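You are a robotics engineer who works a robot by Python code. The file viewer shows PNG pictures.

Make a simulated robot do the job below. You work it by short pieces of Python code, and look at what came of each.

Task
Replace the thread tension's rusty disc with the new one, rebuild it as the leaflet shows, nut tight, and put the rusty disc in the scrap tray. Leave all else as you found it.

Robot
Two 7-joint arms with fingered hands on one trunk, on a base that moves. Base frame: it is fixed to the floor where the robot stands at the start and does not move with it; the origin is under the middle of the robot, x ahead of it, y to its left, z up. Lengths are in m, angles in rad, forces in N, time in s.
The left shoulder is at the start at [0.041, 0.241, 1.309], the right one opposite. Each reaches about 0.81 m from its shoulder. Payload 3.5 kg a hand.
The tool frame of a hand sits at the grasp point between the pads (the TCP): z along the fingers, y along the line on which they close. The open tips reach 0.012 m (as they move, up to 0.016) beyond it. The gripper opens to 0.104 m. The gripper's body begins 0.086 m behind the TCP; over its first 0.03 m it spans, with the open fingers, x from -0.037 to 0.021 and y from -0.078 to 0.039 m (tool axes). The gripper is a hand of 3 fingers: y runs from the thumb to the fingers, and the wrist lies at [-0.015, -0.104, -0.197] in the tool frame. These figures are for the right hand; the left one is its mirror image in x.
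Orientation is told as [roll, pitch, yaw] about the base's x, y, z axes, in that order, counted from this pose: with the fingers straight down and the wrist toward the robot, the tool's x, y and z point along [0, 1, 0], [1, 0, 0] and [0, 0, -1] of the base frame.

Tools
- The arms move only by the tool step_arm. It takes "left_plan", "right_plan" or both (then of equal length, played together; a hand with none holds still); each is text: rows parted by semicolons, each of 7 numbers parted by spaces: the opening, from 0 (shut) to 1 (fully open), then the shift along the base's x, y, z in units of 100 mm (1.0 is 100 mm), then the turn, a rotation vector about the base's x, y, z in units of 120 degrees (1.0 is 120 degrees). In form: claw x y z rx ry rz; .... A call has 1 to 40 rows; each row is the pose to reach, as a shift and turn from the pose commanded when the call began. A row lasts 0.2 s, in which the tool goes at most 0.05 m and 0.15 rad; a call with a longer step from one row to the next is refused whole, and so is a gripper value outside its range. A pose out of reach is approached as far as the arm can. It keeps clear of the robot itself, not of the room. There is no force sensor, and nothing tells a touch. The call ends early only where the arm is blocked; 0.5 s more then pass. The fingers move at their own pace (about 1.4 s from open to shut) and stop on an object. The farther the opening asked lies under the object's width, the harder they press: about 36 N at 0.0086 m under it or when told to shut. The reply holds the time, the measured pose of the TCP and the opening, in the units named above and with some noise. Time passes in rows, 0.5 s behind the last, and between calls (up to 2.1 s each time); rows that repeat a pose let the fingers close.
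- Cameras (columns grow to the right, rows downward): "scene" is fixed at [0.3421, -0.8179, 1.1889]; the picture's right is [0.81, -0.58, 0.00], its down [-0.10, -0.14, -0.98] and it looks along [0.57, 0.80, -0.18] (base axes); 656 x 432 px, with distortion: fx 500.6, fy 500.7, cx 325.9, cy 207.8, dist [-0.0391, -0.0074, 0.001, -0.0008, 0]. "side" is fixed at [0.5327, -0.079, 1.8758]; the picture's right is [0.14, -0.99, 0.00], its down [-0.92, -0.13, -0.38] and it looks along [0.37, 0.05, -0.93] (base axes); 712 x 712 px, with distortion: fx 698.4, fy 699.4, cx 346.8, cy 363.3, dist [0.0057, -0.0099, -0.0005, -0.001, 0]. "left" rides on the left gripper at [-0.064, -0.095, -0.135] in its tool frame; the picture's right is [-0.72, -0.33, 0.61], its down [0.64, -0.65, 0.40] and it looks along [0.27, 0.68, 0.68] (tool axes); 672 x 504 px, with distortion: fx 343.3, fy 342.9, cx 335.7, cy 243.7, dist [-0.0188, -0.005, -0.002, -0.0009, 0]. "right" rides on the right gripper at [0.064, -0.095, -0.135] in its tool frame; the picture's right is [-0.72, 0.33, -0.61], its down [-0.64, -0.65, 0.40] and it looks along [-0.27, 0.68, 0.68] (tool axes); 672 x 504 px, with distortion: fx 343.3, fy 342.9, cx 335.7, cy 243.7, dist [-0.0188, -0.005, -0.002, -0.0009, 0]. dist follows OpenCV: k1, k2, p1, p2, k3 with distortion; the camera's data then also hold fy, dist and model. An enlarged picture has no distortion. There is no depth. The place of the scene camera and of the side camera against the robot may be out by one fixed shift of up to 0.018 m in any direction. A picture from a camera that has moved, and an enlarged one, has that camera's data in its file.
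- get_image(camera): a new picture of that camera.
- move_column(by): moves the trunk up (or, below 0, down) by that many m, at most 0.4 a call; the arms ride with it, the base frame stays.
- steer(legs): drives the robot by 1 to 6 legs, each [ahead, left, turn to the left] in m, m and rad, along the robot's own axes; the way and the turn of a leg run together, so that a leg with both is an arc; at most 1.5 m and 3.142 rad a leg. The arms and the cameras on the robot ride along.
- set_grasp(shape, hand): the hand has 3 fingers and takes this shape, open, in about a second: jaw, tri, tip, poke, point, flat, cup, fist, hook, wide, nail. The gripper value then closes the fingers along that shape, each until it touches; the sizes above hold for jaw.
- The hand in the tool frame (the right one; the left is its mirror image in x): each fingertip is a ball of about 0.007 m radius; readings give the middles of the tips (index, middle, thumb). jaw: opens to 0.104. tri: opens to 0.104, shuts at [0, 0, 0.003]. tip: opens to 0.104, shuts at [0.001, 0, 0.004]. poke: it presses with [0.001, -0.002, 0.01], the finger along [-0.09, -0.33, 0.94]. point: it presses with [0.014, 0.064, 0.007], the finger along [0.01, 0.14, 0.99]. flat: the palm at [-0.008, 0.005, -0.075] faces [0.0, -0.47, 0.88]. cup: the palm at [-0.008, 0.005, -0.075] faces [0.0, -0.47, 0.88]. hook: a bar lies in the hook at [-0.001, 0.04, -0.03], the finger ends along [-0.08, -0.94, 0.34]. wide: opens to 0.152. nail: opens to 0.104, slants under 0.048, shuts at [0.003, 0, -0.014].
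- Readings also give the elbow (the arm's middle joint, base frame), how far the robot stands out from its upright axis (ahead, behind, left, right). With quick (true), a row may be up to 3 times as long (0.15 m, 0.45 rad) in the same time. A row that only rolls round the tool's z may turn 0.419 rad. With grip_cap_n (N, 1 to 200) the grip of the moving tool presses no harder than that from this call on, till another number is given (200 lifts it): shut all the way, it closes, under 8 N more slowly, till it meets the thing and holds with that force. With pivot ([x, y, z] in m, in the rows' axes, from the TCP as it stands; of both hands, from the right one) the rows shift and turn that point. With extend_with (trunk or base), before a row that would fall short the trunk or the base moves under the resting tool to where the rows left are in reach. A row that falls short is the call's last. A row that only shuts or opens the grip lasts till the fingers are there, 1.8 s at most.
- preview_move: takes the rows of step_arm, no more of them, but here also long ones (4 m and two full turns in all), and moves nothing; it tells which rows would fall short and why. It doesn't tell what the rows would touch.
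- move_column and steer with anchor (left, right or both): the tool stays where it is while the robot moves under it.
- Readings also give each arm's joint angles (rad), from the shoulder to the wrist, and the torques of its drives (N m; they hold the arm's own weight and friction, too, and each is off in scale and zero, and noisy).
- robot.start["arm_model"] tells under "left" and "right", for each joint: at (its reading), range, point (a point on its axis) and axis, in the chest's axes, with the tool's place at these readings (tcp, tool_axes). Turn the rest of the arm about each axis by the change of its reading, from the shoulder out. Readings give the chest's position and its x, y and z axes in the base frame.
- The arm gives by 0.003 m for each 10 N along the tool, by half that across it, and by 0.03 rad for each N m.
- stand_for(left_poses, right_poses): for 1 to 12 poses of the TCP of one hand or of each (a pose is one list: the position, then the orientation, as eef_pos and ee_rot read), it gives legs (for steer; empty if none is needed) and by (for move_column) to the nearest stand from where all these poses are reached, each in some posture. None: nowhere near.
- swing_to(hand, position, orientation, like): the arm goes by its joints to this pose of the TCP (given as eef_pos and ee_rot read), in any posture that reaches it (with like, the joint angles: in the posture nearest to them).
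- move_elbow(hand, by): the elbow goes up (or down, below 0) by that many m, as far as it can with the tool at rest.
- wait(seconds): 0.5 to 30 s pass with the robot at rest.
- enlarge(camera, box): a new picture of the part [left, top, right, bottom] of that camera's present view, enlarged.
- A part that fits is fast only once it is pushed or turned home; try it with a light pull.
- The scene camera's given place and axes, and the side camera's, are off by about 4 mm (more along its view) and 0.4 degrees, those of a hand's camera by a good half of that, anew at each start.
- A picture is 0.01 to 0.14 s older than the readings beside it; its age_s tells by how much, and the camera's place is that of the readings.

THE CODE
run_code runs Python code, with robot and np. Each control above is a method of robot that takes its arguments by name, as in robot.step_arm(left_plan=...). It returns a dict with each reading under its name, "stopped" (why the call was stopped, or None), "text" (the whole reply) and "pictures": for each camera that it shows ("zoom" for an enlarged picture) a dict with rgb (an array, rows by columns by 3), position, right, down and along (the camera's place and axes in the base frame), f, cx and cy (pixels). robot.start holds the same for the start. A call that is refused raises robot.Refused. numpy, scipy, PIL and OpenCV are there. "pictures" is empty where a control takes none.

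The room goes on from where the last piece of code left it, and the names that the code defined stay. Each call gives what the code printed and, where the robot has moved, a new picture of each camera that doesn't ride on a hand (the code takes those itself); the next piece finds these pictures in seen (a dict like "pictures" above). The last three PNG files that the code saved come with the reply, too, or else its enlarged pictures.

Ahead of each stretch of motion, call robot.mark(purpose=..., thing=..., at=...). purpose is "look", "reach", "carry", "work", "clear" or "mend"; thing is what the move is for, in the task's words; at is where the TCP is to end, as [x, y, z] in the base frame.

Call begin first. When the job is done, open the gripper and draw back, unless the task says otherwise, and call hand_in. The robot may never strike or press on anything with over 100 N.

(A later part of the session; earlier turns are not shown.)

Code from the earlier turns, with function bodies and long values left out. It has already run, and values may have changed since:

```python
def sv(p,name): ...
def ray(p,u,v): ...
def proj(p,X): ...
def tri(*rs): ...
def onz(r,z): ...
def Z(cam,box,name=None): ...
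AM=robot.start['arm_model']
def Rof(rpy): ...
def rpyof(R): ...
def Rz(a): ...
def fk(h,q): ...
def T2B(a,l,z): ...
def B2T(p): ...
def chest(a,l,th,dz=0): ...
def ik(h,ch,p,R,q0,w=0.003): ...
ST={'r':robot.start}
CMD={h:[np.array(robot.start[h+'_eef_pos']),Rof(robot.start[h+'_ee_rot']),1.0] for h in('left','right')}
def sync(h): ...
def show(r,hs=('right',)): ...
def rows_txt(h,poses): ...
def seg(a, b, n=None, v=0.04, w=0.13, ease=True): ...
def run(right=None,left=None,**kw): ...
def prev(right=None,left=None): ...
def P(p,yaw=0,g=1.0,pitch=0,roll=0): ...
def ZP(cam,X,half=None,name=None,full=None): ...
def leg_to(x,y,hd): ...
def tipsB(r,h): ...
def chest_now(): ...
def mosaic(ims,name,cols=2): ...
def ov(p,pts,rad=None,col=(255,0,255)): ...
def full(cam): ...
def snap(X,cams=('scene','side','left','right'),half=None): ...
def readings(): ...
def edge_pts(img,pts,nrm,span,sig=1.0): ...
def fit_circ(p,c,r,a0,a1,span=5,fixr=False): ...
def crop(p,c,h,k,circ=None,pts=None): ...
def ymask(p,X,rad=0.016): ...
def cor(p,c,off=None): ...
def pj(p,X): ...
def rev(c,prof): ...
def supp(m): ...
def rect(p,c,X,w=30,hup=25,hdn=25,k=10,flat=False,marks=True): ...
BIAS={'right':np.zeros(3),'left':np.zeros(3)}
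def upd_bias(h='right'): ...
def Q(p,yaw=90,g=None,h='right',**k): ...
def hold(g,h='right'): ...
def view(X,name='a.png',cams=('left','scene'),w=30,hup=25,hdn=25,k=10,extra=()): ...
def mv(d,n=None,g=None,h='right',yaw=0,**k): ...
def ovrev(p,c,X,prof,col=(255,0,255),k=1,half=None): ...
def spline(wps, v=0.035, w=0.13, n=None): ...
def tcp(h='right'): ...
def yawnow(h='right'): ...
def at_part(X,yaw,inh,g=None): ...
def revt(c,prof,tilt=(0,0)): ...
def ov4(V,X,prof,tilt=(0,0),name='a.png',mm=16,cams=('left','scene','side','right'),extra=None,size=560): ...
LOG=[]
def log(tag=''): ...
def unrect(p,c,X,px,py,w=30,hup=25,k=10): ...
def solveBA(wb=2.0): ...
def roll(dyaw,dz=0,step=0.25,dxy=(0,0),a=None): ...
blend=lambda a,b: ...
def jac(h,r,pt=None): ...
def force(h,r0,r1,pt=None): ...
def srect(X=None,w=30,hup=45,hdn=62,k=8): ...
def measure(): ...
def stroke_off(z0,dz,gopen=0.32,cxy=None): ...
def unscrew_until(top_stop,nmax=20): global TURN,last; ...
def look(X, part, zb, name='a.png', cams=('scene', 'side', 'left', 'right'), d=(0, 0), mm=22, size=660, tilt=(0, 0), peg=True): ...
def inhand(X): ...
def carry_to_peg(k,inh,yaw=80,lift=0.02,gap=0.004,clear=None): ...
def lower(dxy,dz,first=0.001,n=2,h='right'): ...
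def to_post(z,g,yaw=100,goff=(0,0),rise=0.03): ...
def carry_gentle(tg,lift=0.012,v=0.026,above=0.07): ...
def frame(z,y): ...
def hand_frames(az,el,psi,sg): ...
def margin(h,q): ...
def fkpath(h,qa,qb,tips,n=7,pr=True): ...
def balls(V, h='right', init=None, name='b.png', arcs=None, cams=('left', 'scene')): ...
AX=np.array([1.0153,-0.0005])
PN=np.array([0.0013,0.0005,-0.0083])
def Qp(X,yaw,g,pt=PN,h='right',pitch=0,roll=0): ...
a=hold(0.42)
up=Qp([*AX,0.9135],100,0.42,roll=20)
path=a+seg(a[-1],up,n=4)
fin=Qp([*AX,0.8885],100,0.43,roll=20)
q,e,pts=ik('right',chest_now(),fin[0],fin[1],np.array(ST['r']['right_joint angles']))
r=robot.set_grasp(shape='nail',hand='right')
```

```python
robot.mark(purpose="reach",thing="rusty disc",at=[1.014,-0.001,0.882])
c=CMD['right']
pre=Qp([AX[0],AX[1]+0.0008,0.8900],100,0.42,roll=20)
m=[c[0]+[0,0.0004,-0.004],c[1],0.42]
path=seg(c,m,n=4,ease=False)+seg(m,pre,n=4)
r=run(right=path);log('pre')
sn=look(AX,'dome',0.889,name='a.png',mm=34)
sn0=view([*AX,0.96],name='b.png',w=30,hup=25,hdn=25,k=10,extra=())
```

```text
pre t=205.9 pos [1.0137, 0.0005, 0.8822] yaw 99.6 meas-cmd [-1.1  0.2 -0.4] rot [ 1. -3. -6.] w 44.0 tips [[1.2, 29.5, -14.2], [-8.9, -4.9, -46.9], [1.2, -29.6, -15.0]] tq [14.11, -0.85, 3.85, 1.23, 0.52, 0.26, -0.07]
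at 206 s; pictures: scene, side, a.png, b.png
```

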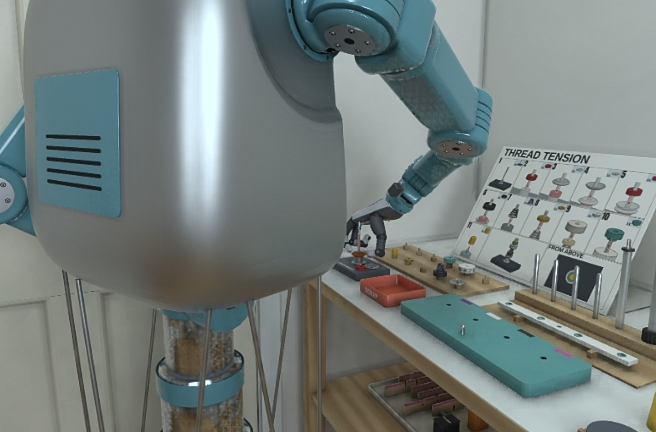

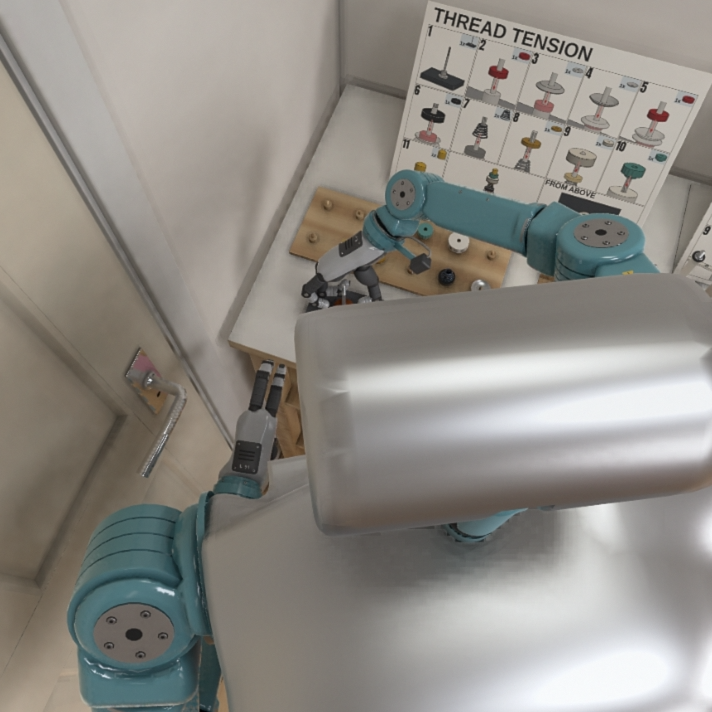

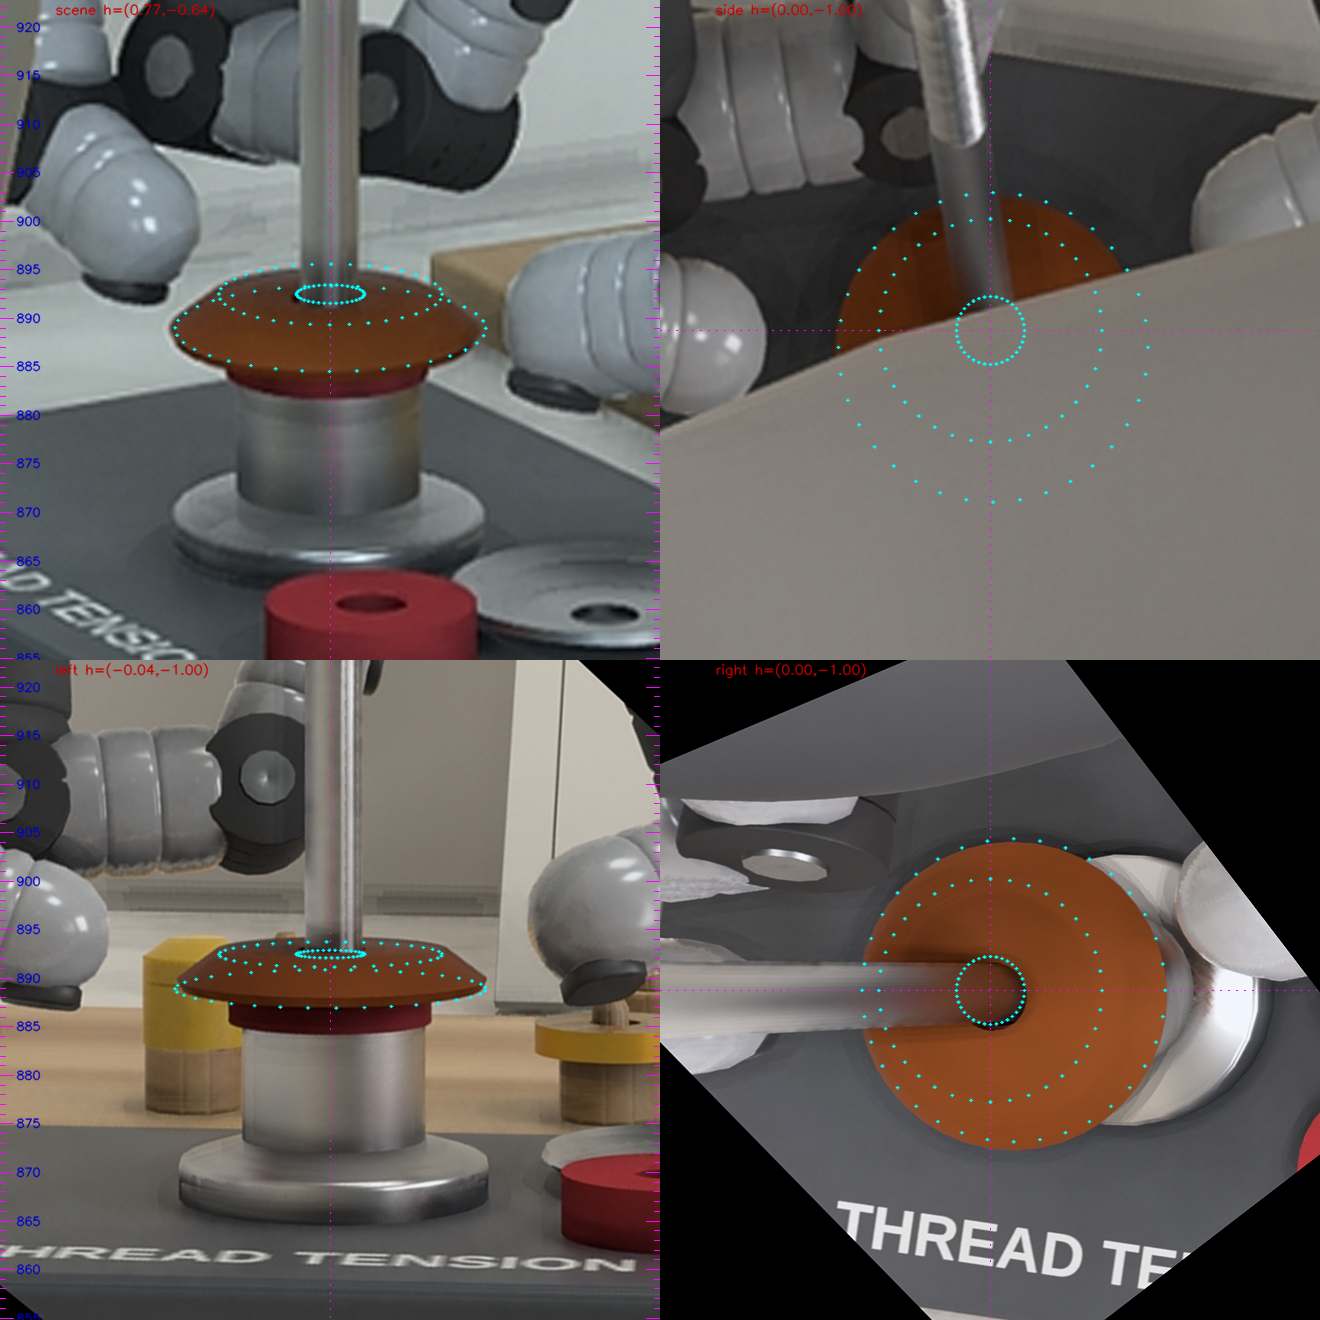

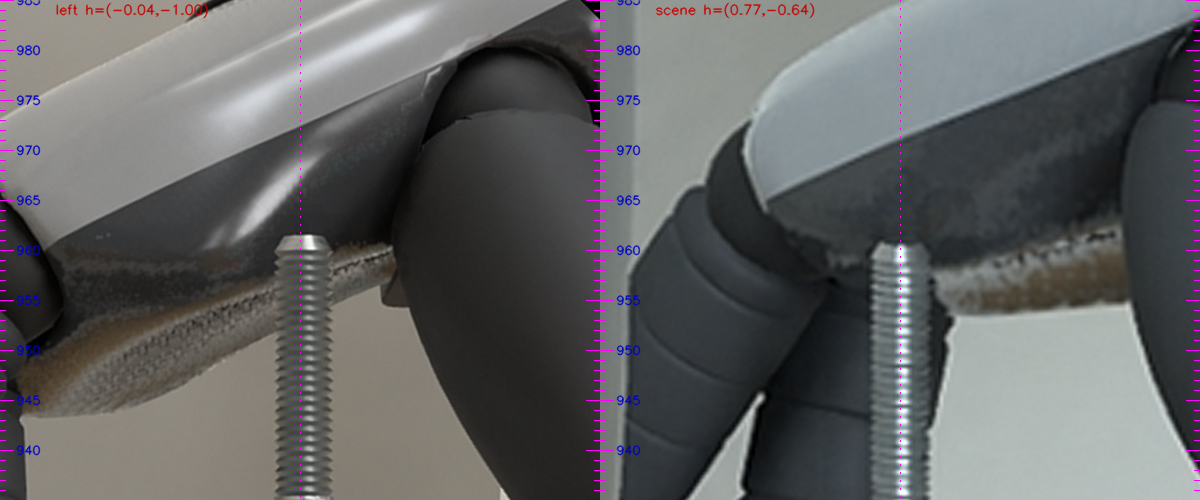

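```python
r=run(right=mv([-0.0021,-0.0010,-0.0012],n=2));log('pre2')
sn=look(AX,'dome',0.889,name='a.png',mm=34)
```

```text
pre2 t=206.5 pos [1.0123, 0.0001, 0.8797] yaw 99.6 meas-cmd [-0.4  0.8 -1.7] rot [ 1. -3. -6.] w 43.6 tips [[1.2, 29.5, -14.2], [-8.9, -4.9, -46.9], [1.2, -29.6, -15.0]] tq [14.17, -0.91, 3.64, 1.66, 0.58, 0.25, 0.03]
at 207 s; pictures: scene, side, a.png
```

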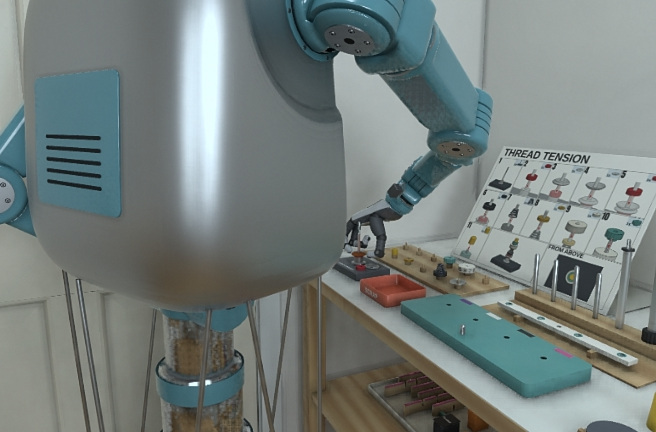

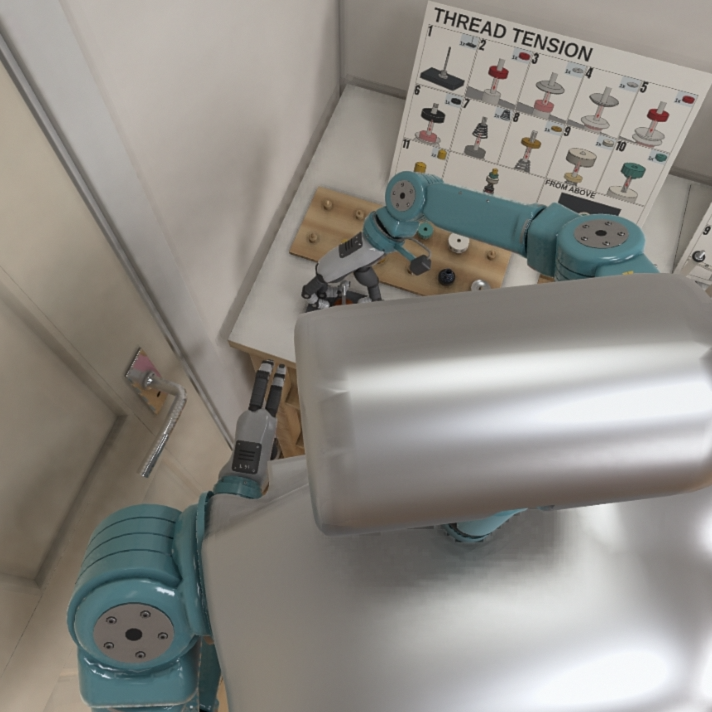

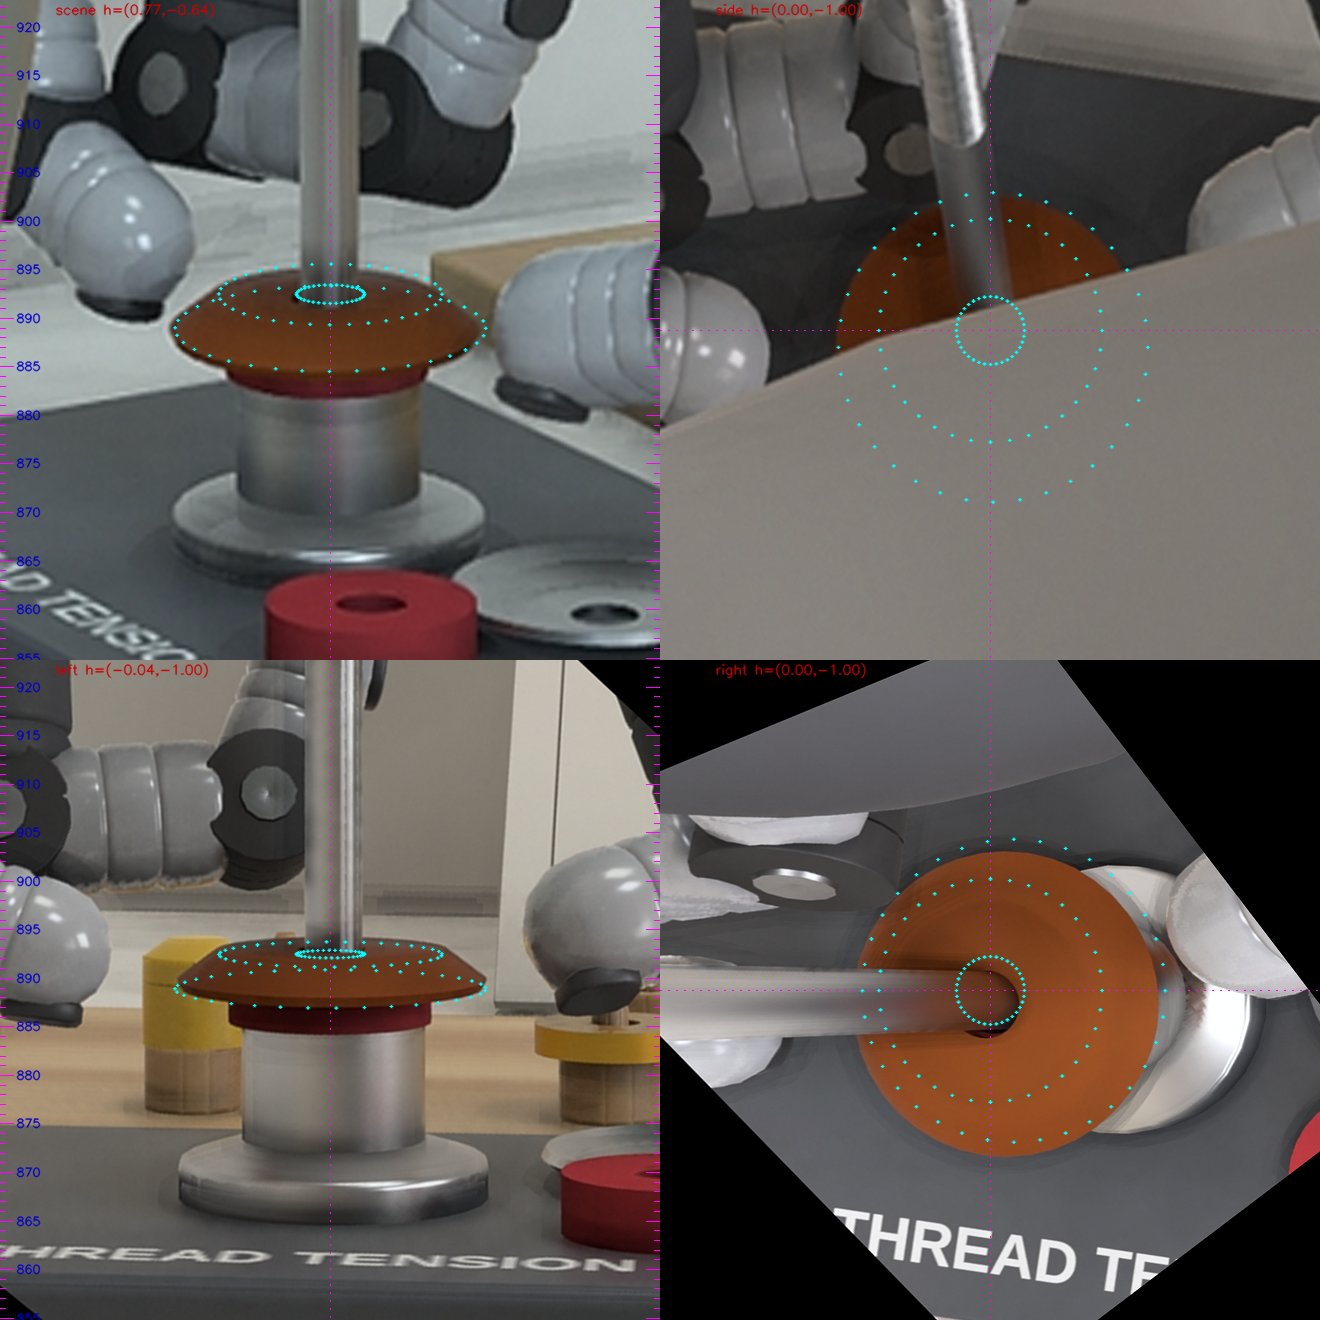

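```python
r=run(right=mv([0.0,-0.0010,0.0],n=1));log('pre3')
sn=look(AX,'dome',0.889,name='a.png',mm=34,cams=('scene','left'))
```

```text
pre3 t=207.0 pos [1.0116, -0.0022, 0.8801] yaw 99.6 meas-cmd [-1.1 -0.5 -1.3] rot [ 1. -3. -6.] w 43.6 tips [[1.2, 29.5, -14.2], [-8.9, -4.9, -46.9], [1.2, -29.6, -15.0]] tq [14.6, -0.06, 3.8, 1.62, 0.61, 0.19, -0.02]
at 207 s; pictures: scene, side, a.png
```

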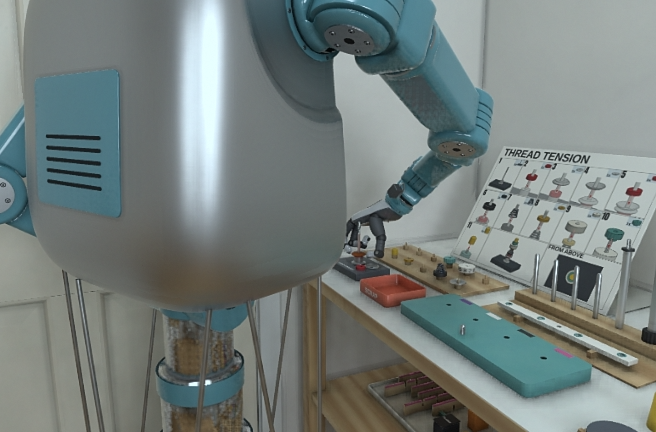

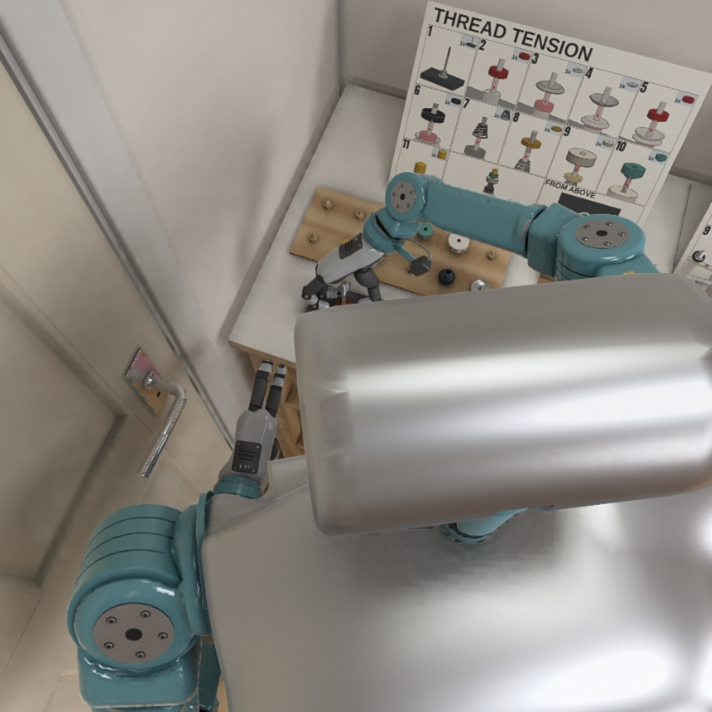

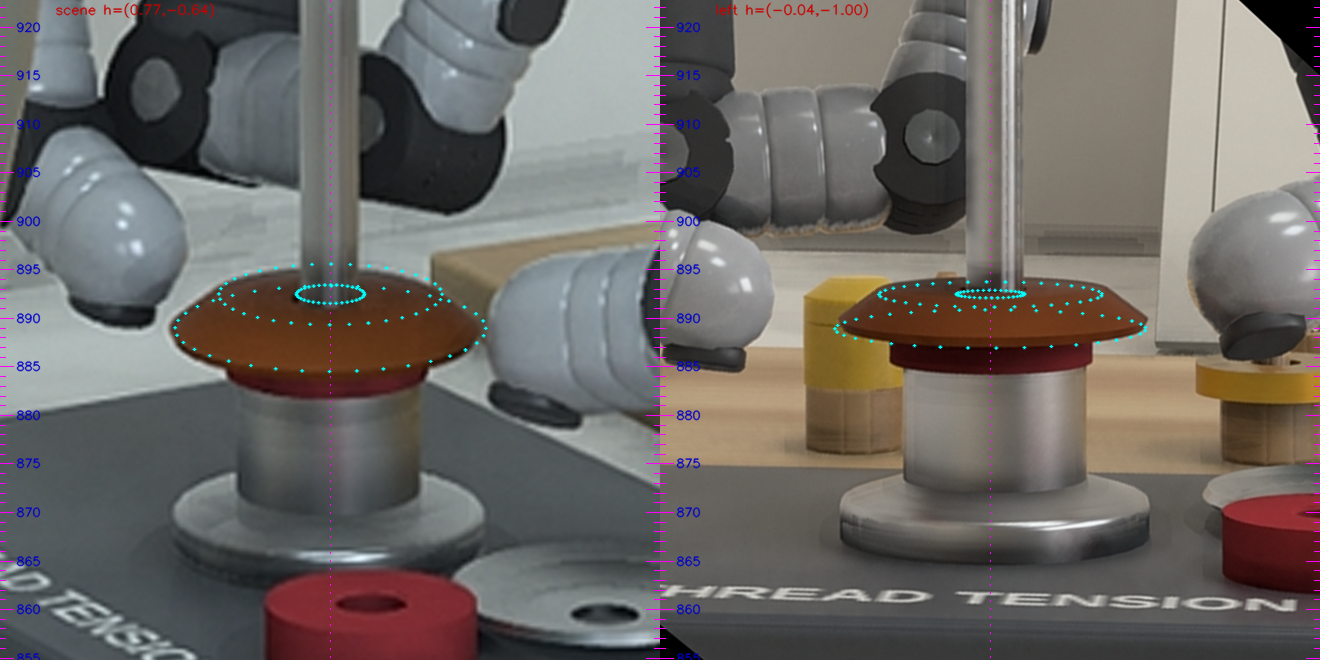

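```python
r=run(right=hold(0.0),grip_cap_n=5);log('close')
sn=look(AX,'dome',0.889,name='a.png',mm=30)
```

```text
close t=208.7 pos [1.0113, -0.0028, 0.881] yaw 99.6 meas-cmd [-1.4 -1.1 -0.4] rot [ 1. -3. -6.] w 25.1 tips [[2.8, 19.2, -14.2], [-9.2, -2.8, -52.6], [1.8, -21.2, -14.9]] tq [13.92, 0.49, 3.15, 1.43, 0.3, 0.22, -0.02]
at 209 s; pictures: scene, side, a.png
```

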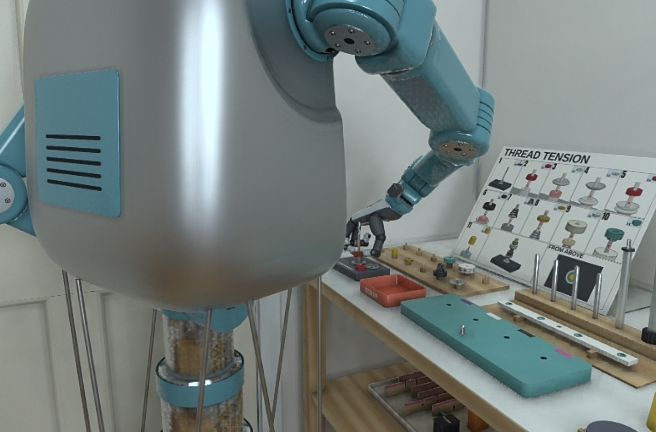

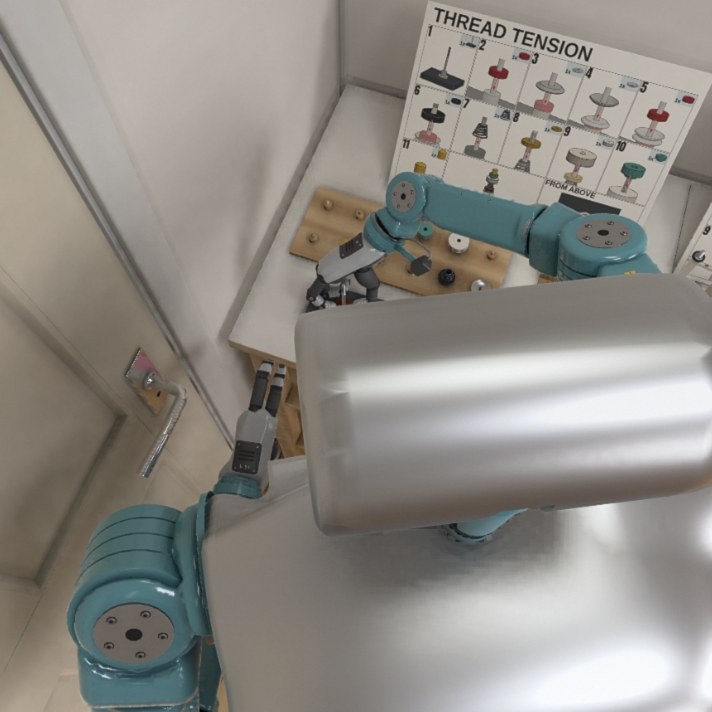

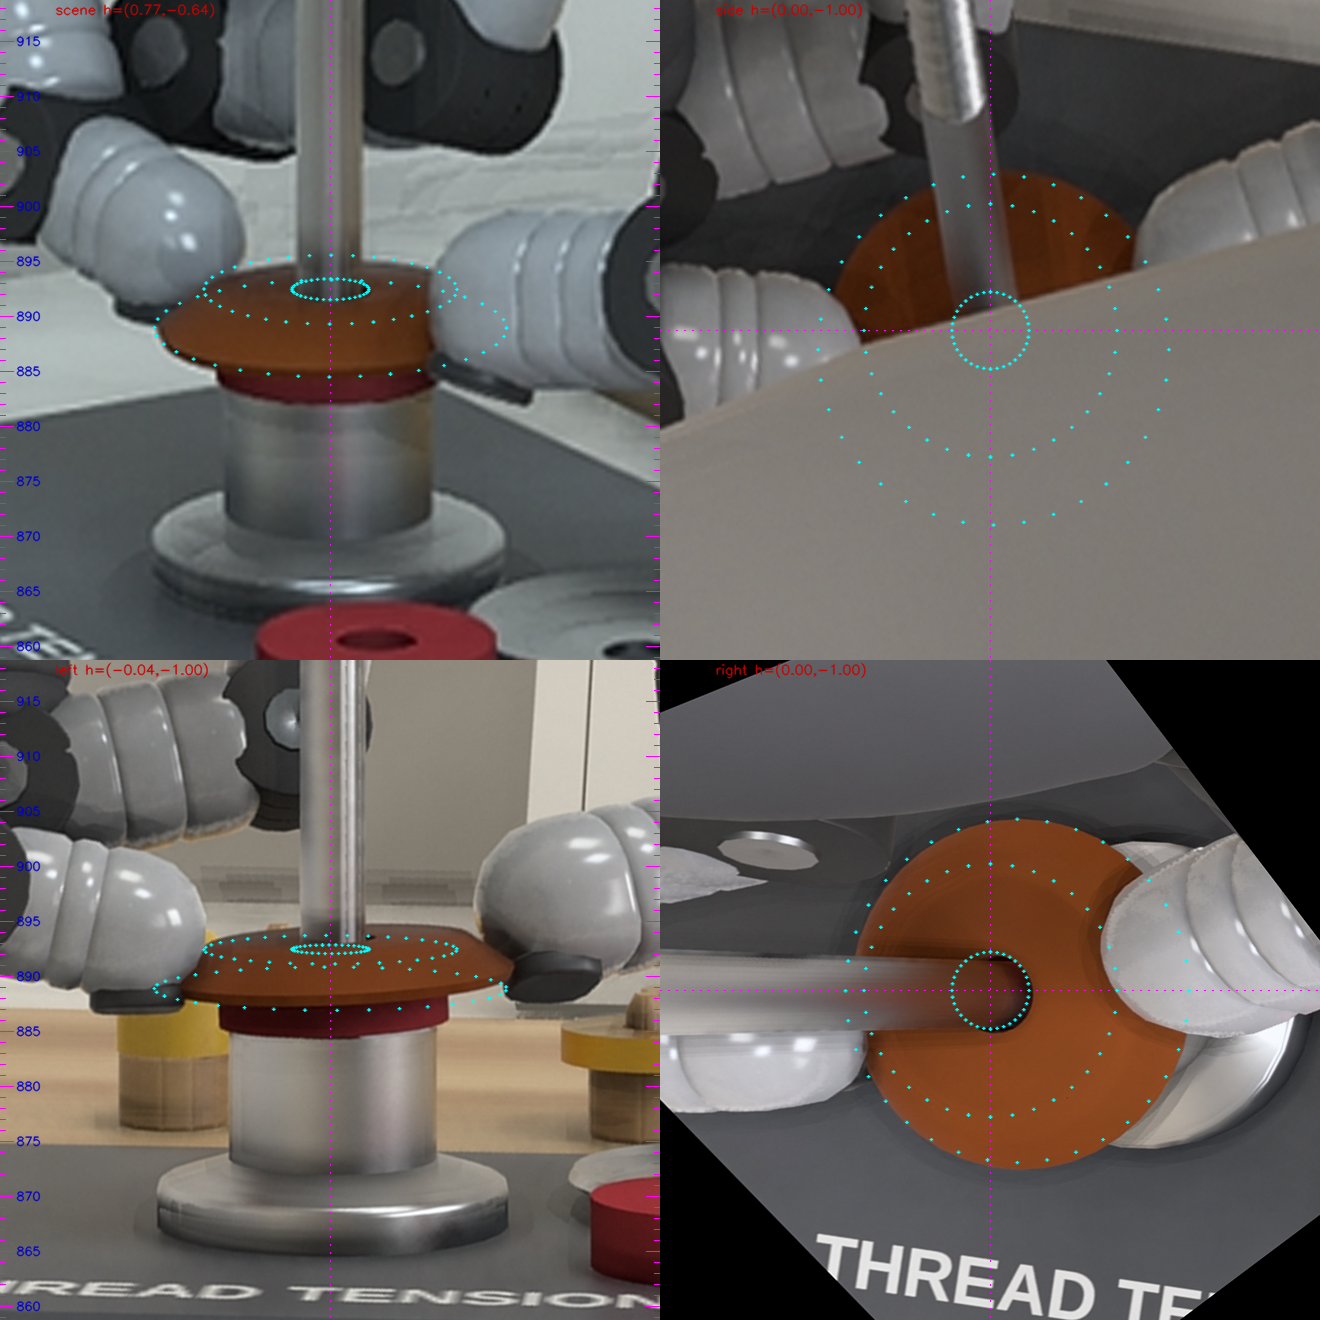

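```python
robot.mark(purpose="carry",thing="rusty disc",at=[1.0113,-0.0028,0.975])
r=run(right=mv([0,0,0.032],n=5));log('up')
sn=look(AX,'dome',0.921,name='a.png',mm=30)
sn0=view([*AX,0.88],name='b.png',w=45,hup=20,hdn=35,k=7)
```

```text
up t=210.3 pos [1.0114, -0.0005, 0.9127] yaw 99.6 meas-cmd [-1.3  1.2 -0.7] rot [ 1. -3. -6.] w 6.1 tips [[3.3, 7.9, -12.8], [-8.9, -4.2, -47.1], [3.0, -13.5, -14.6]] tq [14.85, 0.06, 4.2, 1.08, 0.46, -0.02, 0.02]
at 210 s; pictures: scene, side, a.png, b.png
```

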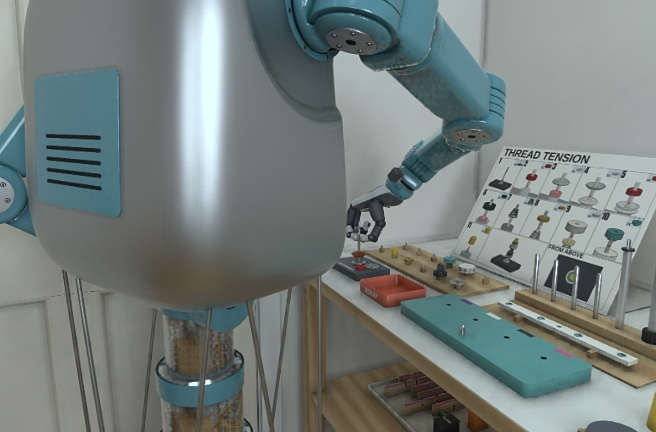

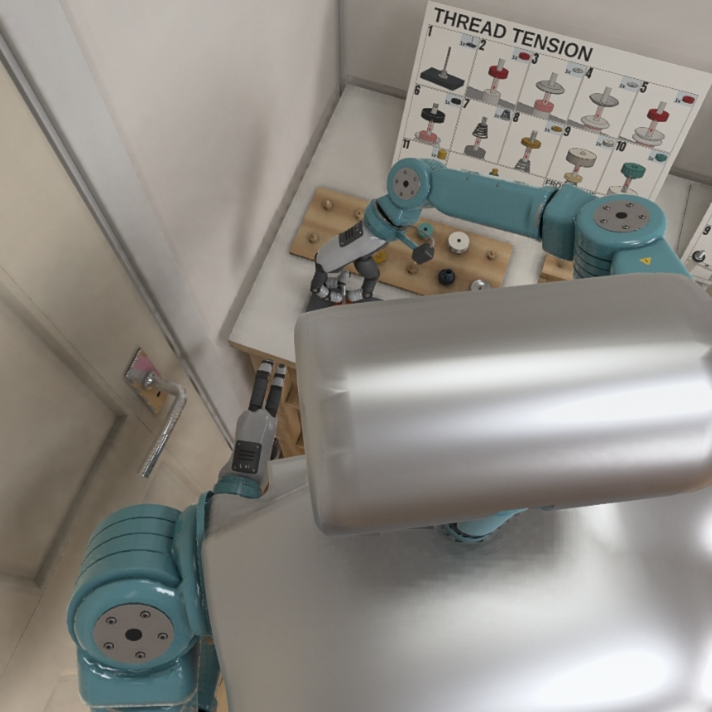

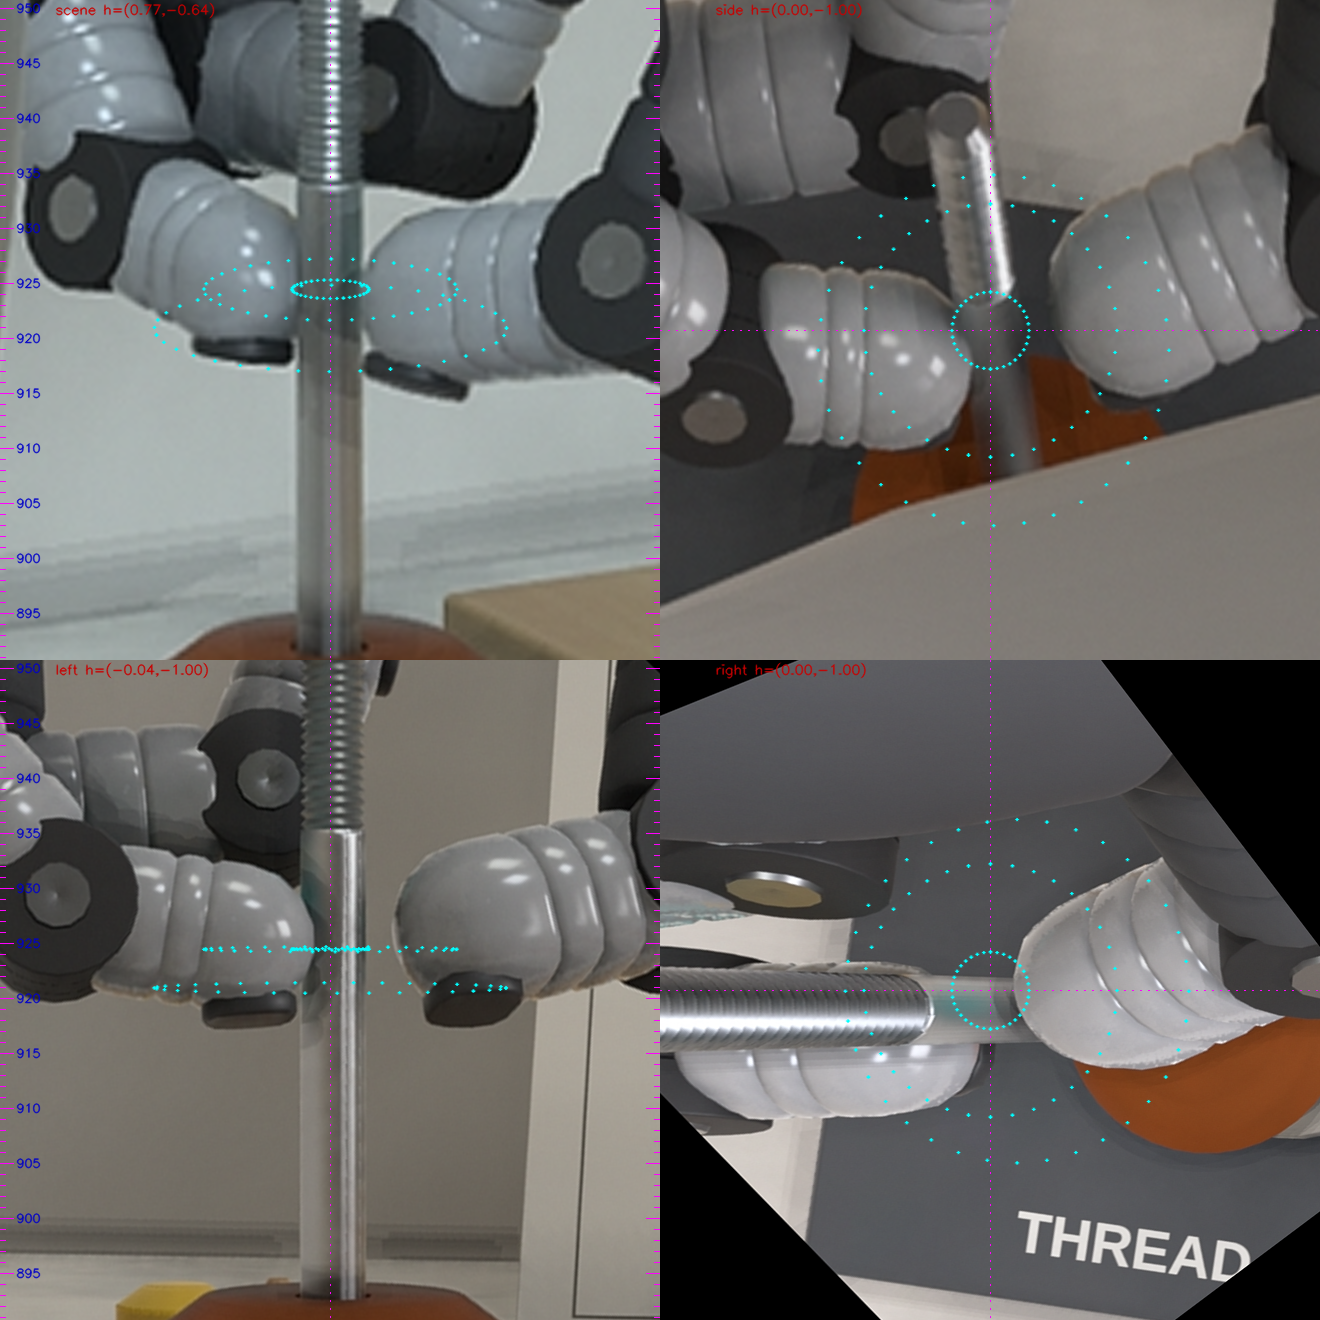

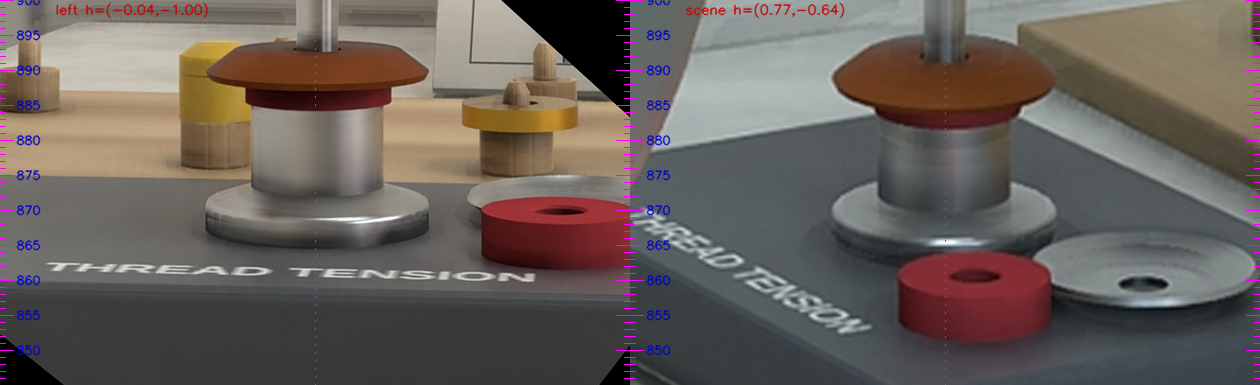

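```python
robot.mark(purpose="mend",thing="rusty disc",at=[1.011,-0.003,0.8755])
a=hold(0.42)
tg=[a[0][0]+[-0.0002,-0.0006,-0.0367],a[0][1],0.42]
r=run(right=a+seg(a[0],tg,n=4));log('pre')
sn=look(AX,'dome',0.889,name='a.png',mm=32)
```

```text
pre t=212.4 pos [1.0124, -0.0041, 0.8754] yaw 99.6 meas-cmd [-0.1 -1.8 -1.3] rot [ 1. -3. -6.] w 44.3 tips [[0.9, 29.9, -14.6], [-9.3, -2.7, -46.6], [1.0, -30.4, -14.6]] tq [14.42, -0.94, 3.66, 1.76, 0.53, 0.24, 0.03]
at 212 s; pictures: scene, side, a.png
```

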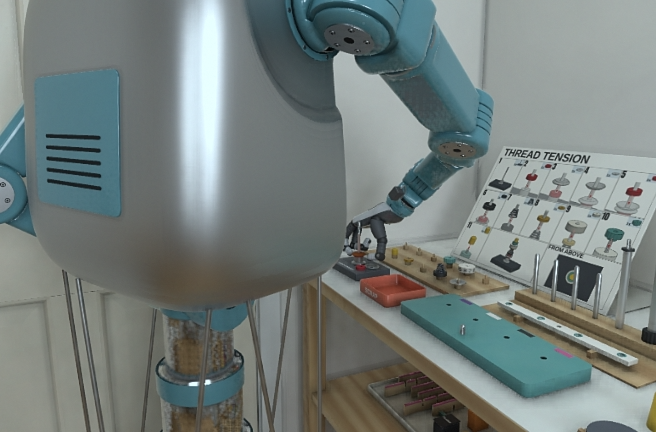

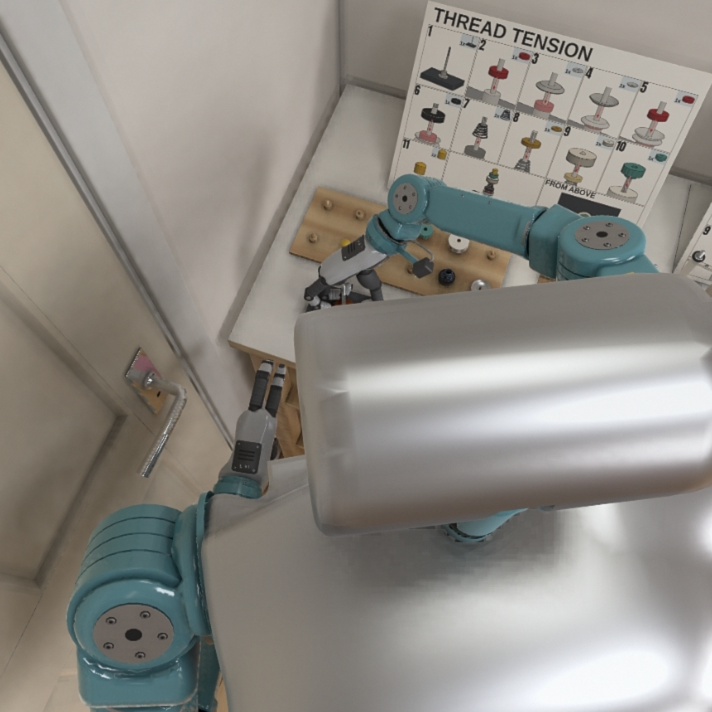

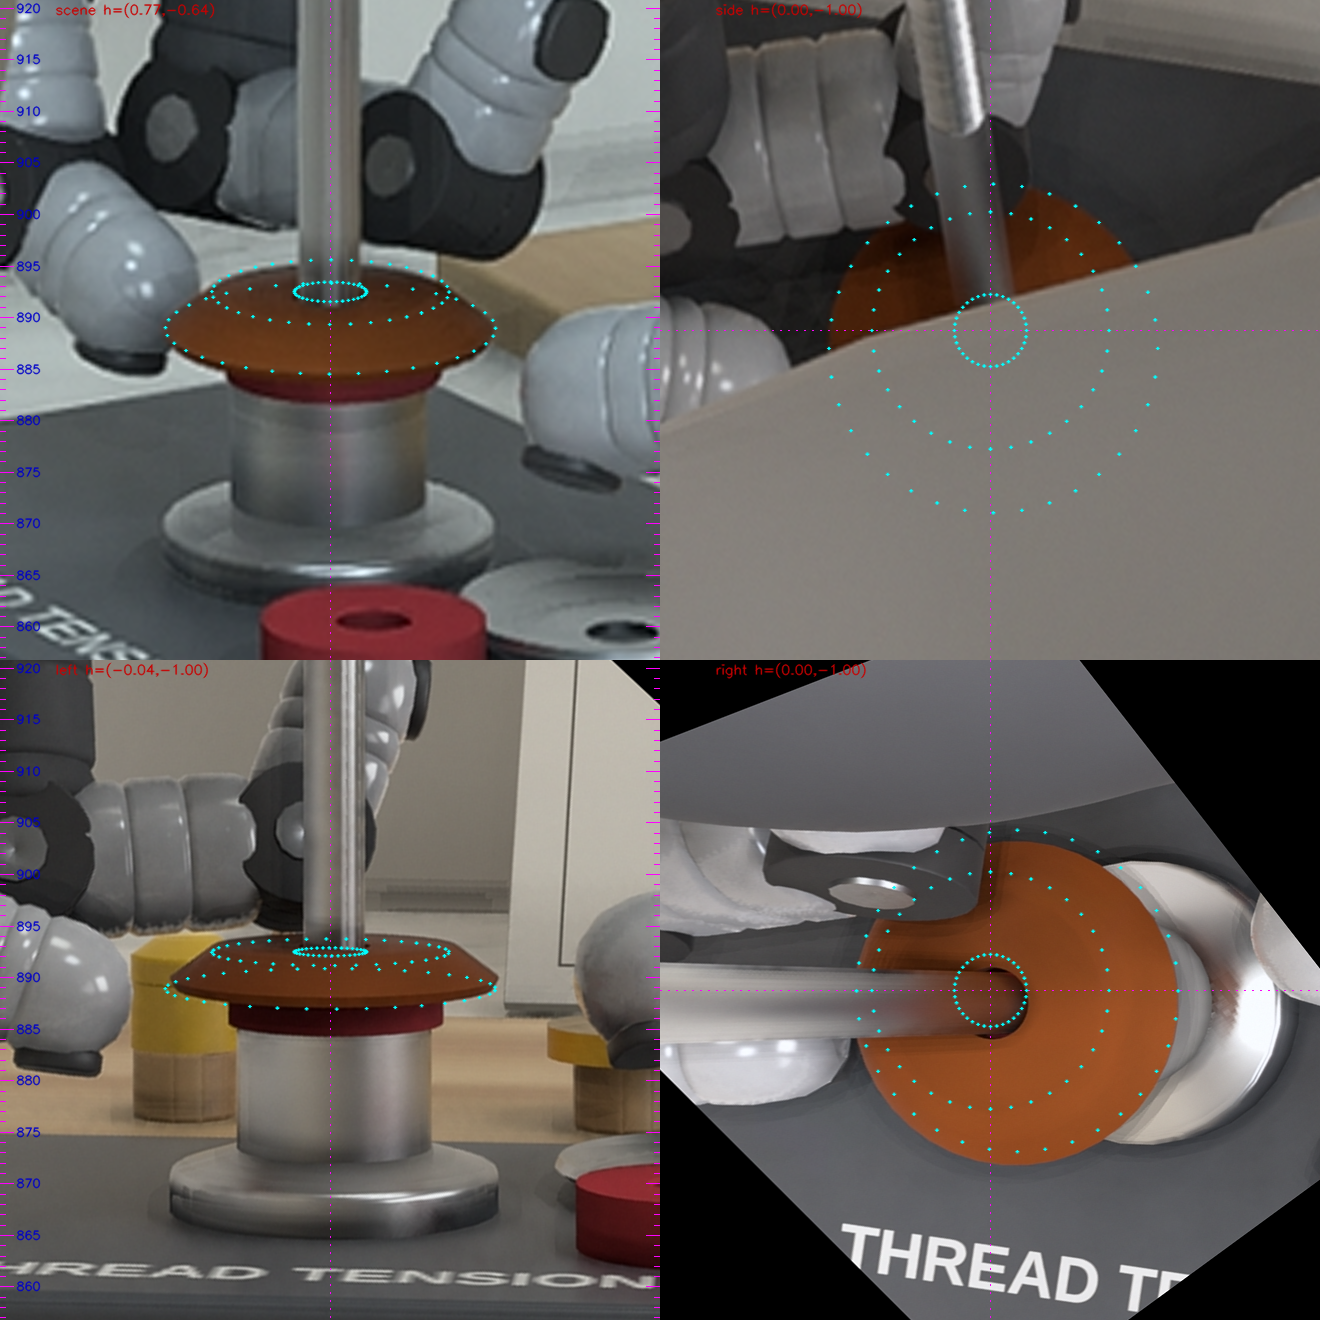

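```python
r=run(right=mv([-0.0003,0.0019,0.0],n=1));log('pre2')
sn=view([*AX,0.8895],name='a.png',w=34,hup=14,hdn=14,k=14)
```

```text
pre2 t=212.9 pos [1.0109, -0.0013, 0.8748] yaw 99.6 meas-cmd [-1.3 -0.9 -1.9] rot [ 1. -3. -6.] w 44.3 tips [[0.9, 29.9, -14.6], [-9.3, -2.7, -46.6], [1.0, -30.4, -14.6]] tq [14.06, -0.69, 3.91, 1.27, 0.63, 0.1, -0.05]
at 213 s; pictures: scene, side, a.png
```

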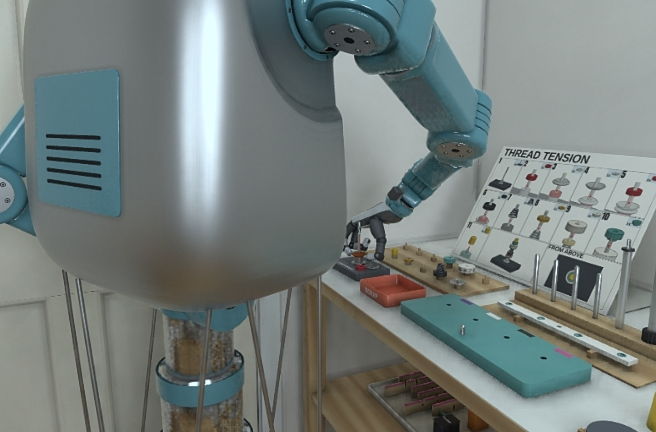

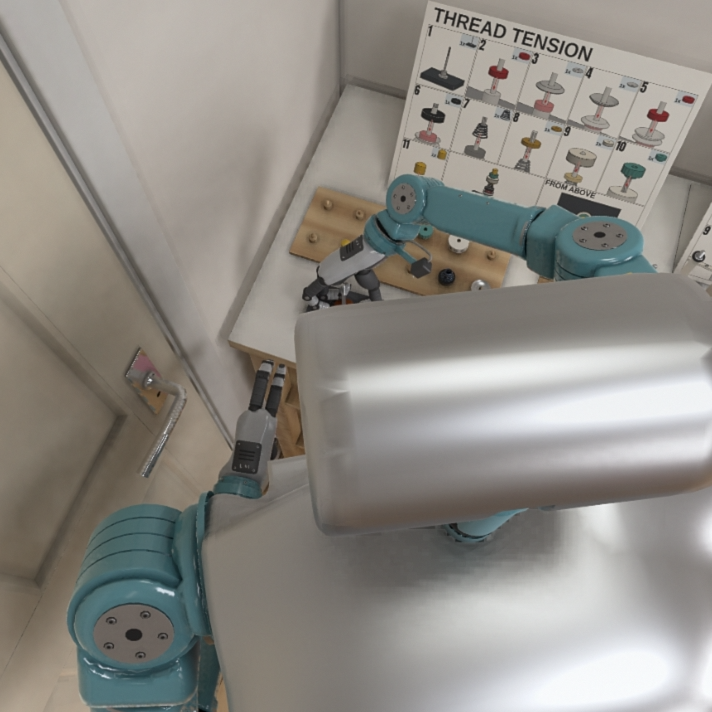

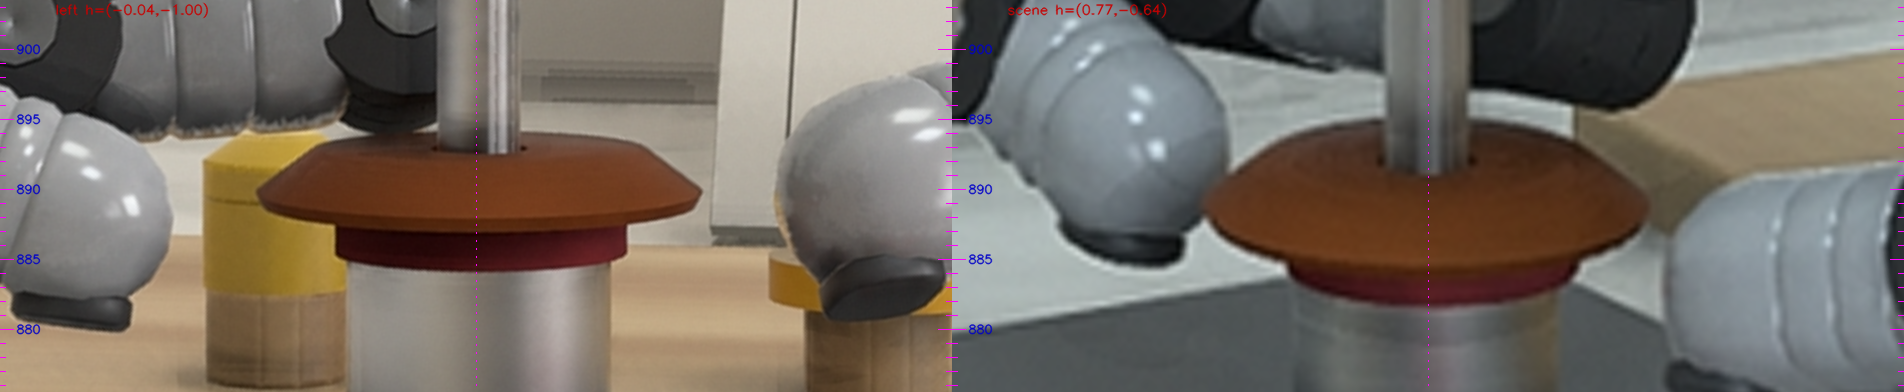

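```python
r=run(right=hold(0.0),grip_cap_n=5);log('close')
sn=view([*AX,0.8895],name='a.png',w=34,hup=18,hdn=14,k=14)
```

```text
close t=214.9 pos [1.011, -0.0015, 0.8749] yaw 99.6 meas-cmd [-1.2 -1.1 -1.8] rot [ 1. -3. -6.] w 19.3 tips [[3.3, 14.6, -14.2], [-9.1, -3.3, -56.8], [1.5, -19.3, -15.5]] tq [14.56, 0.08, 3.58, 1.51, 0.58, 0.05, -0.02]
at 215 s; pictures: scene, side, a.png
```

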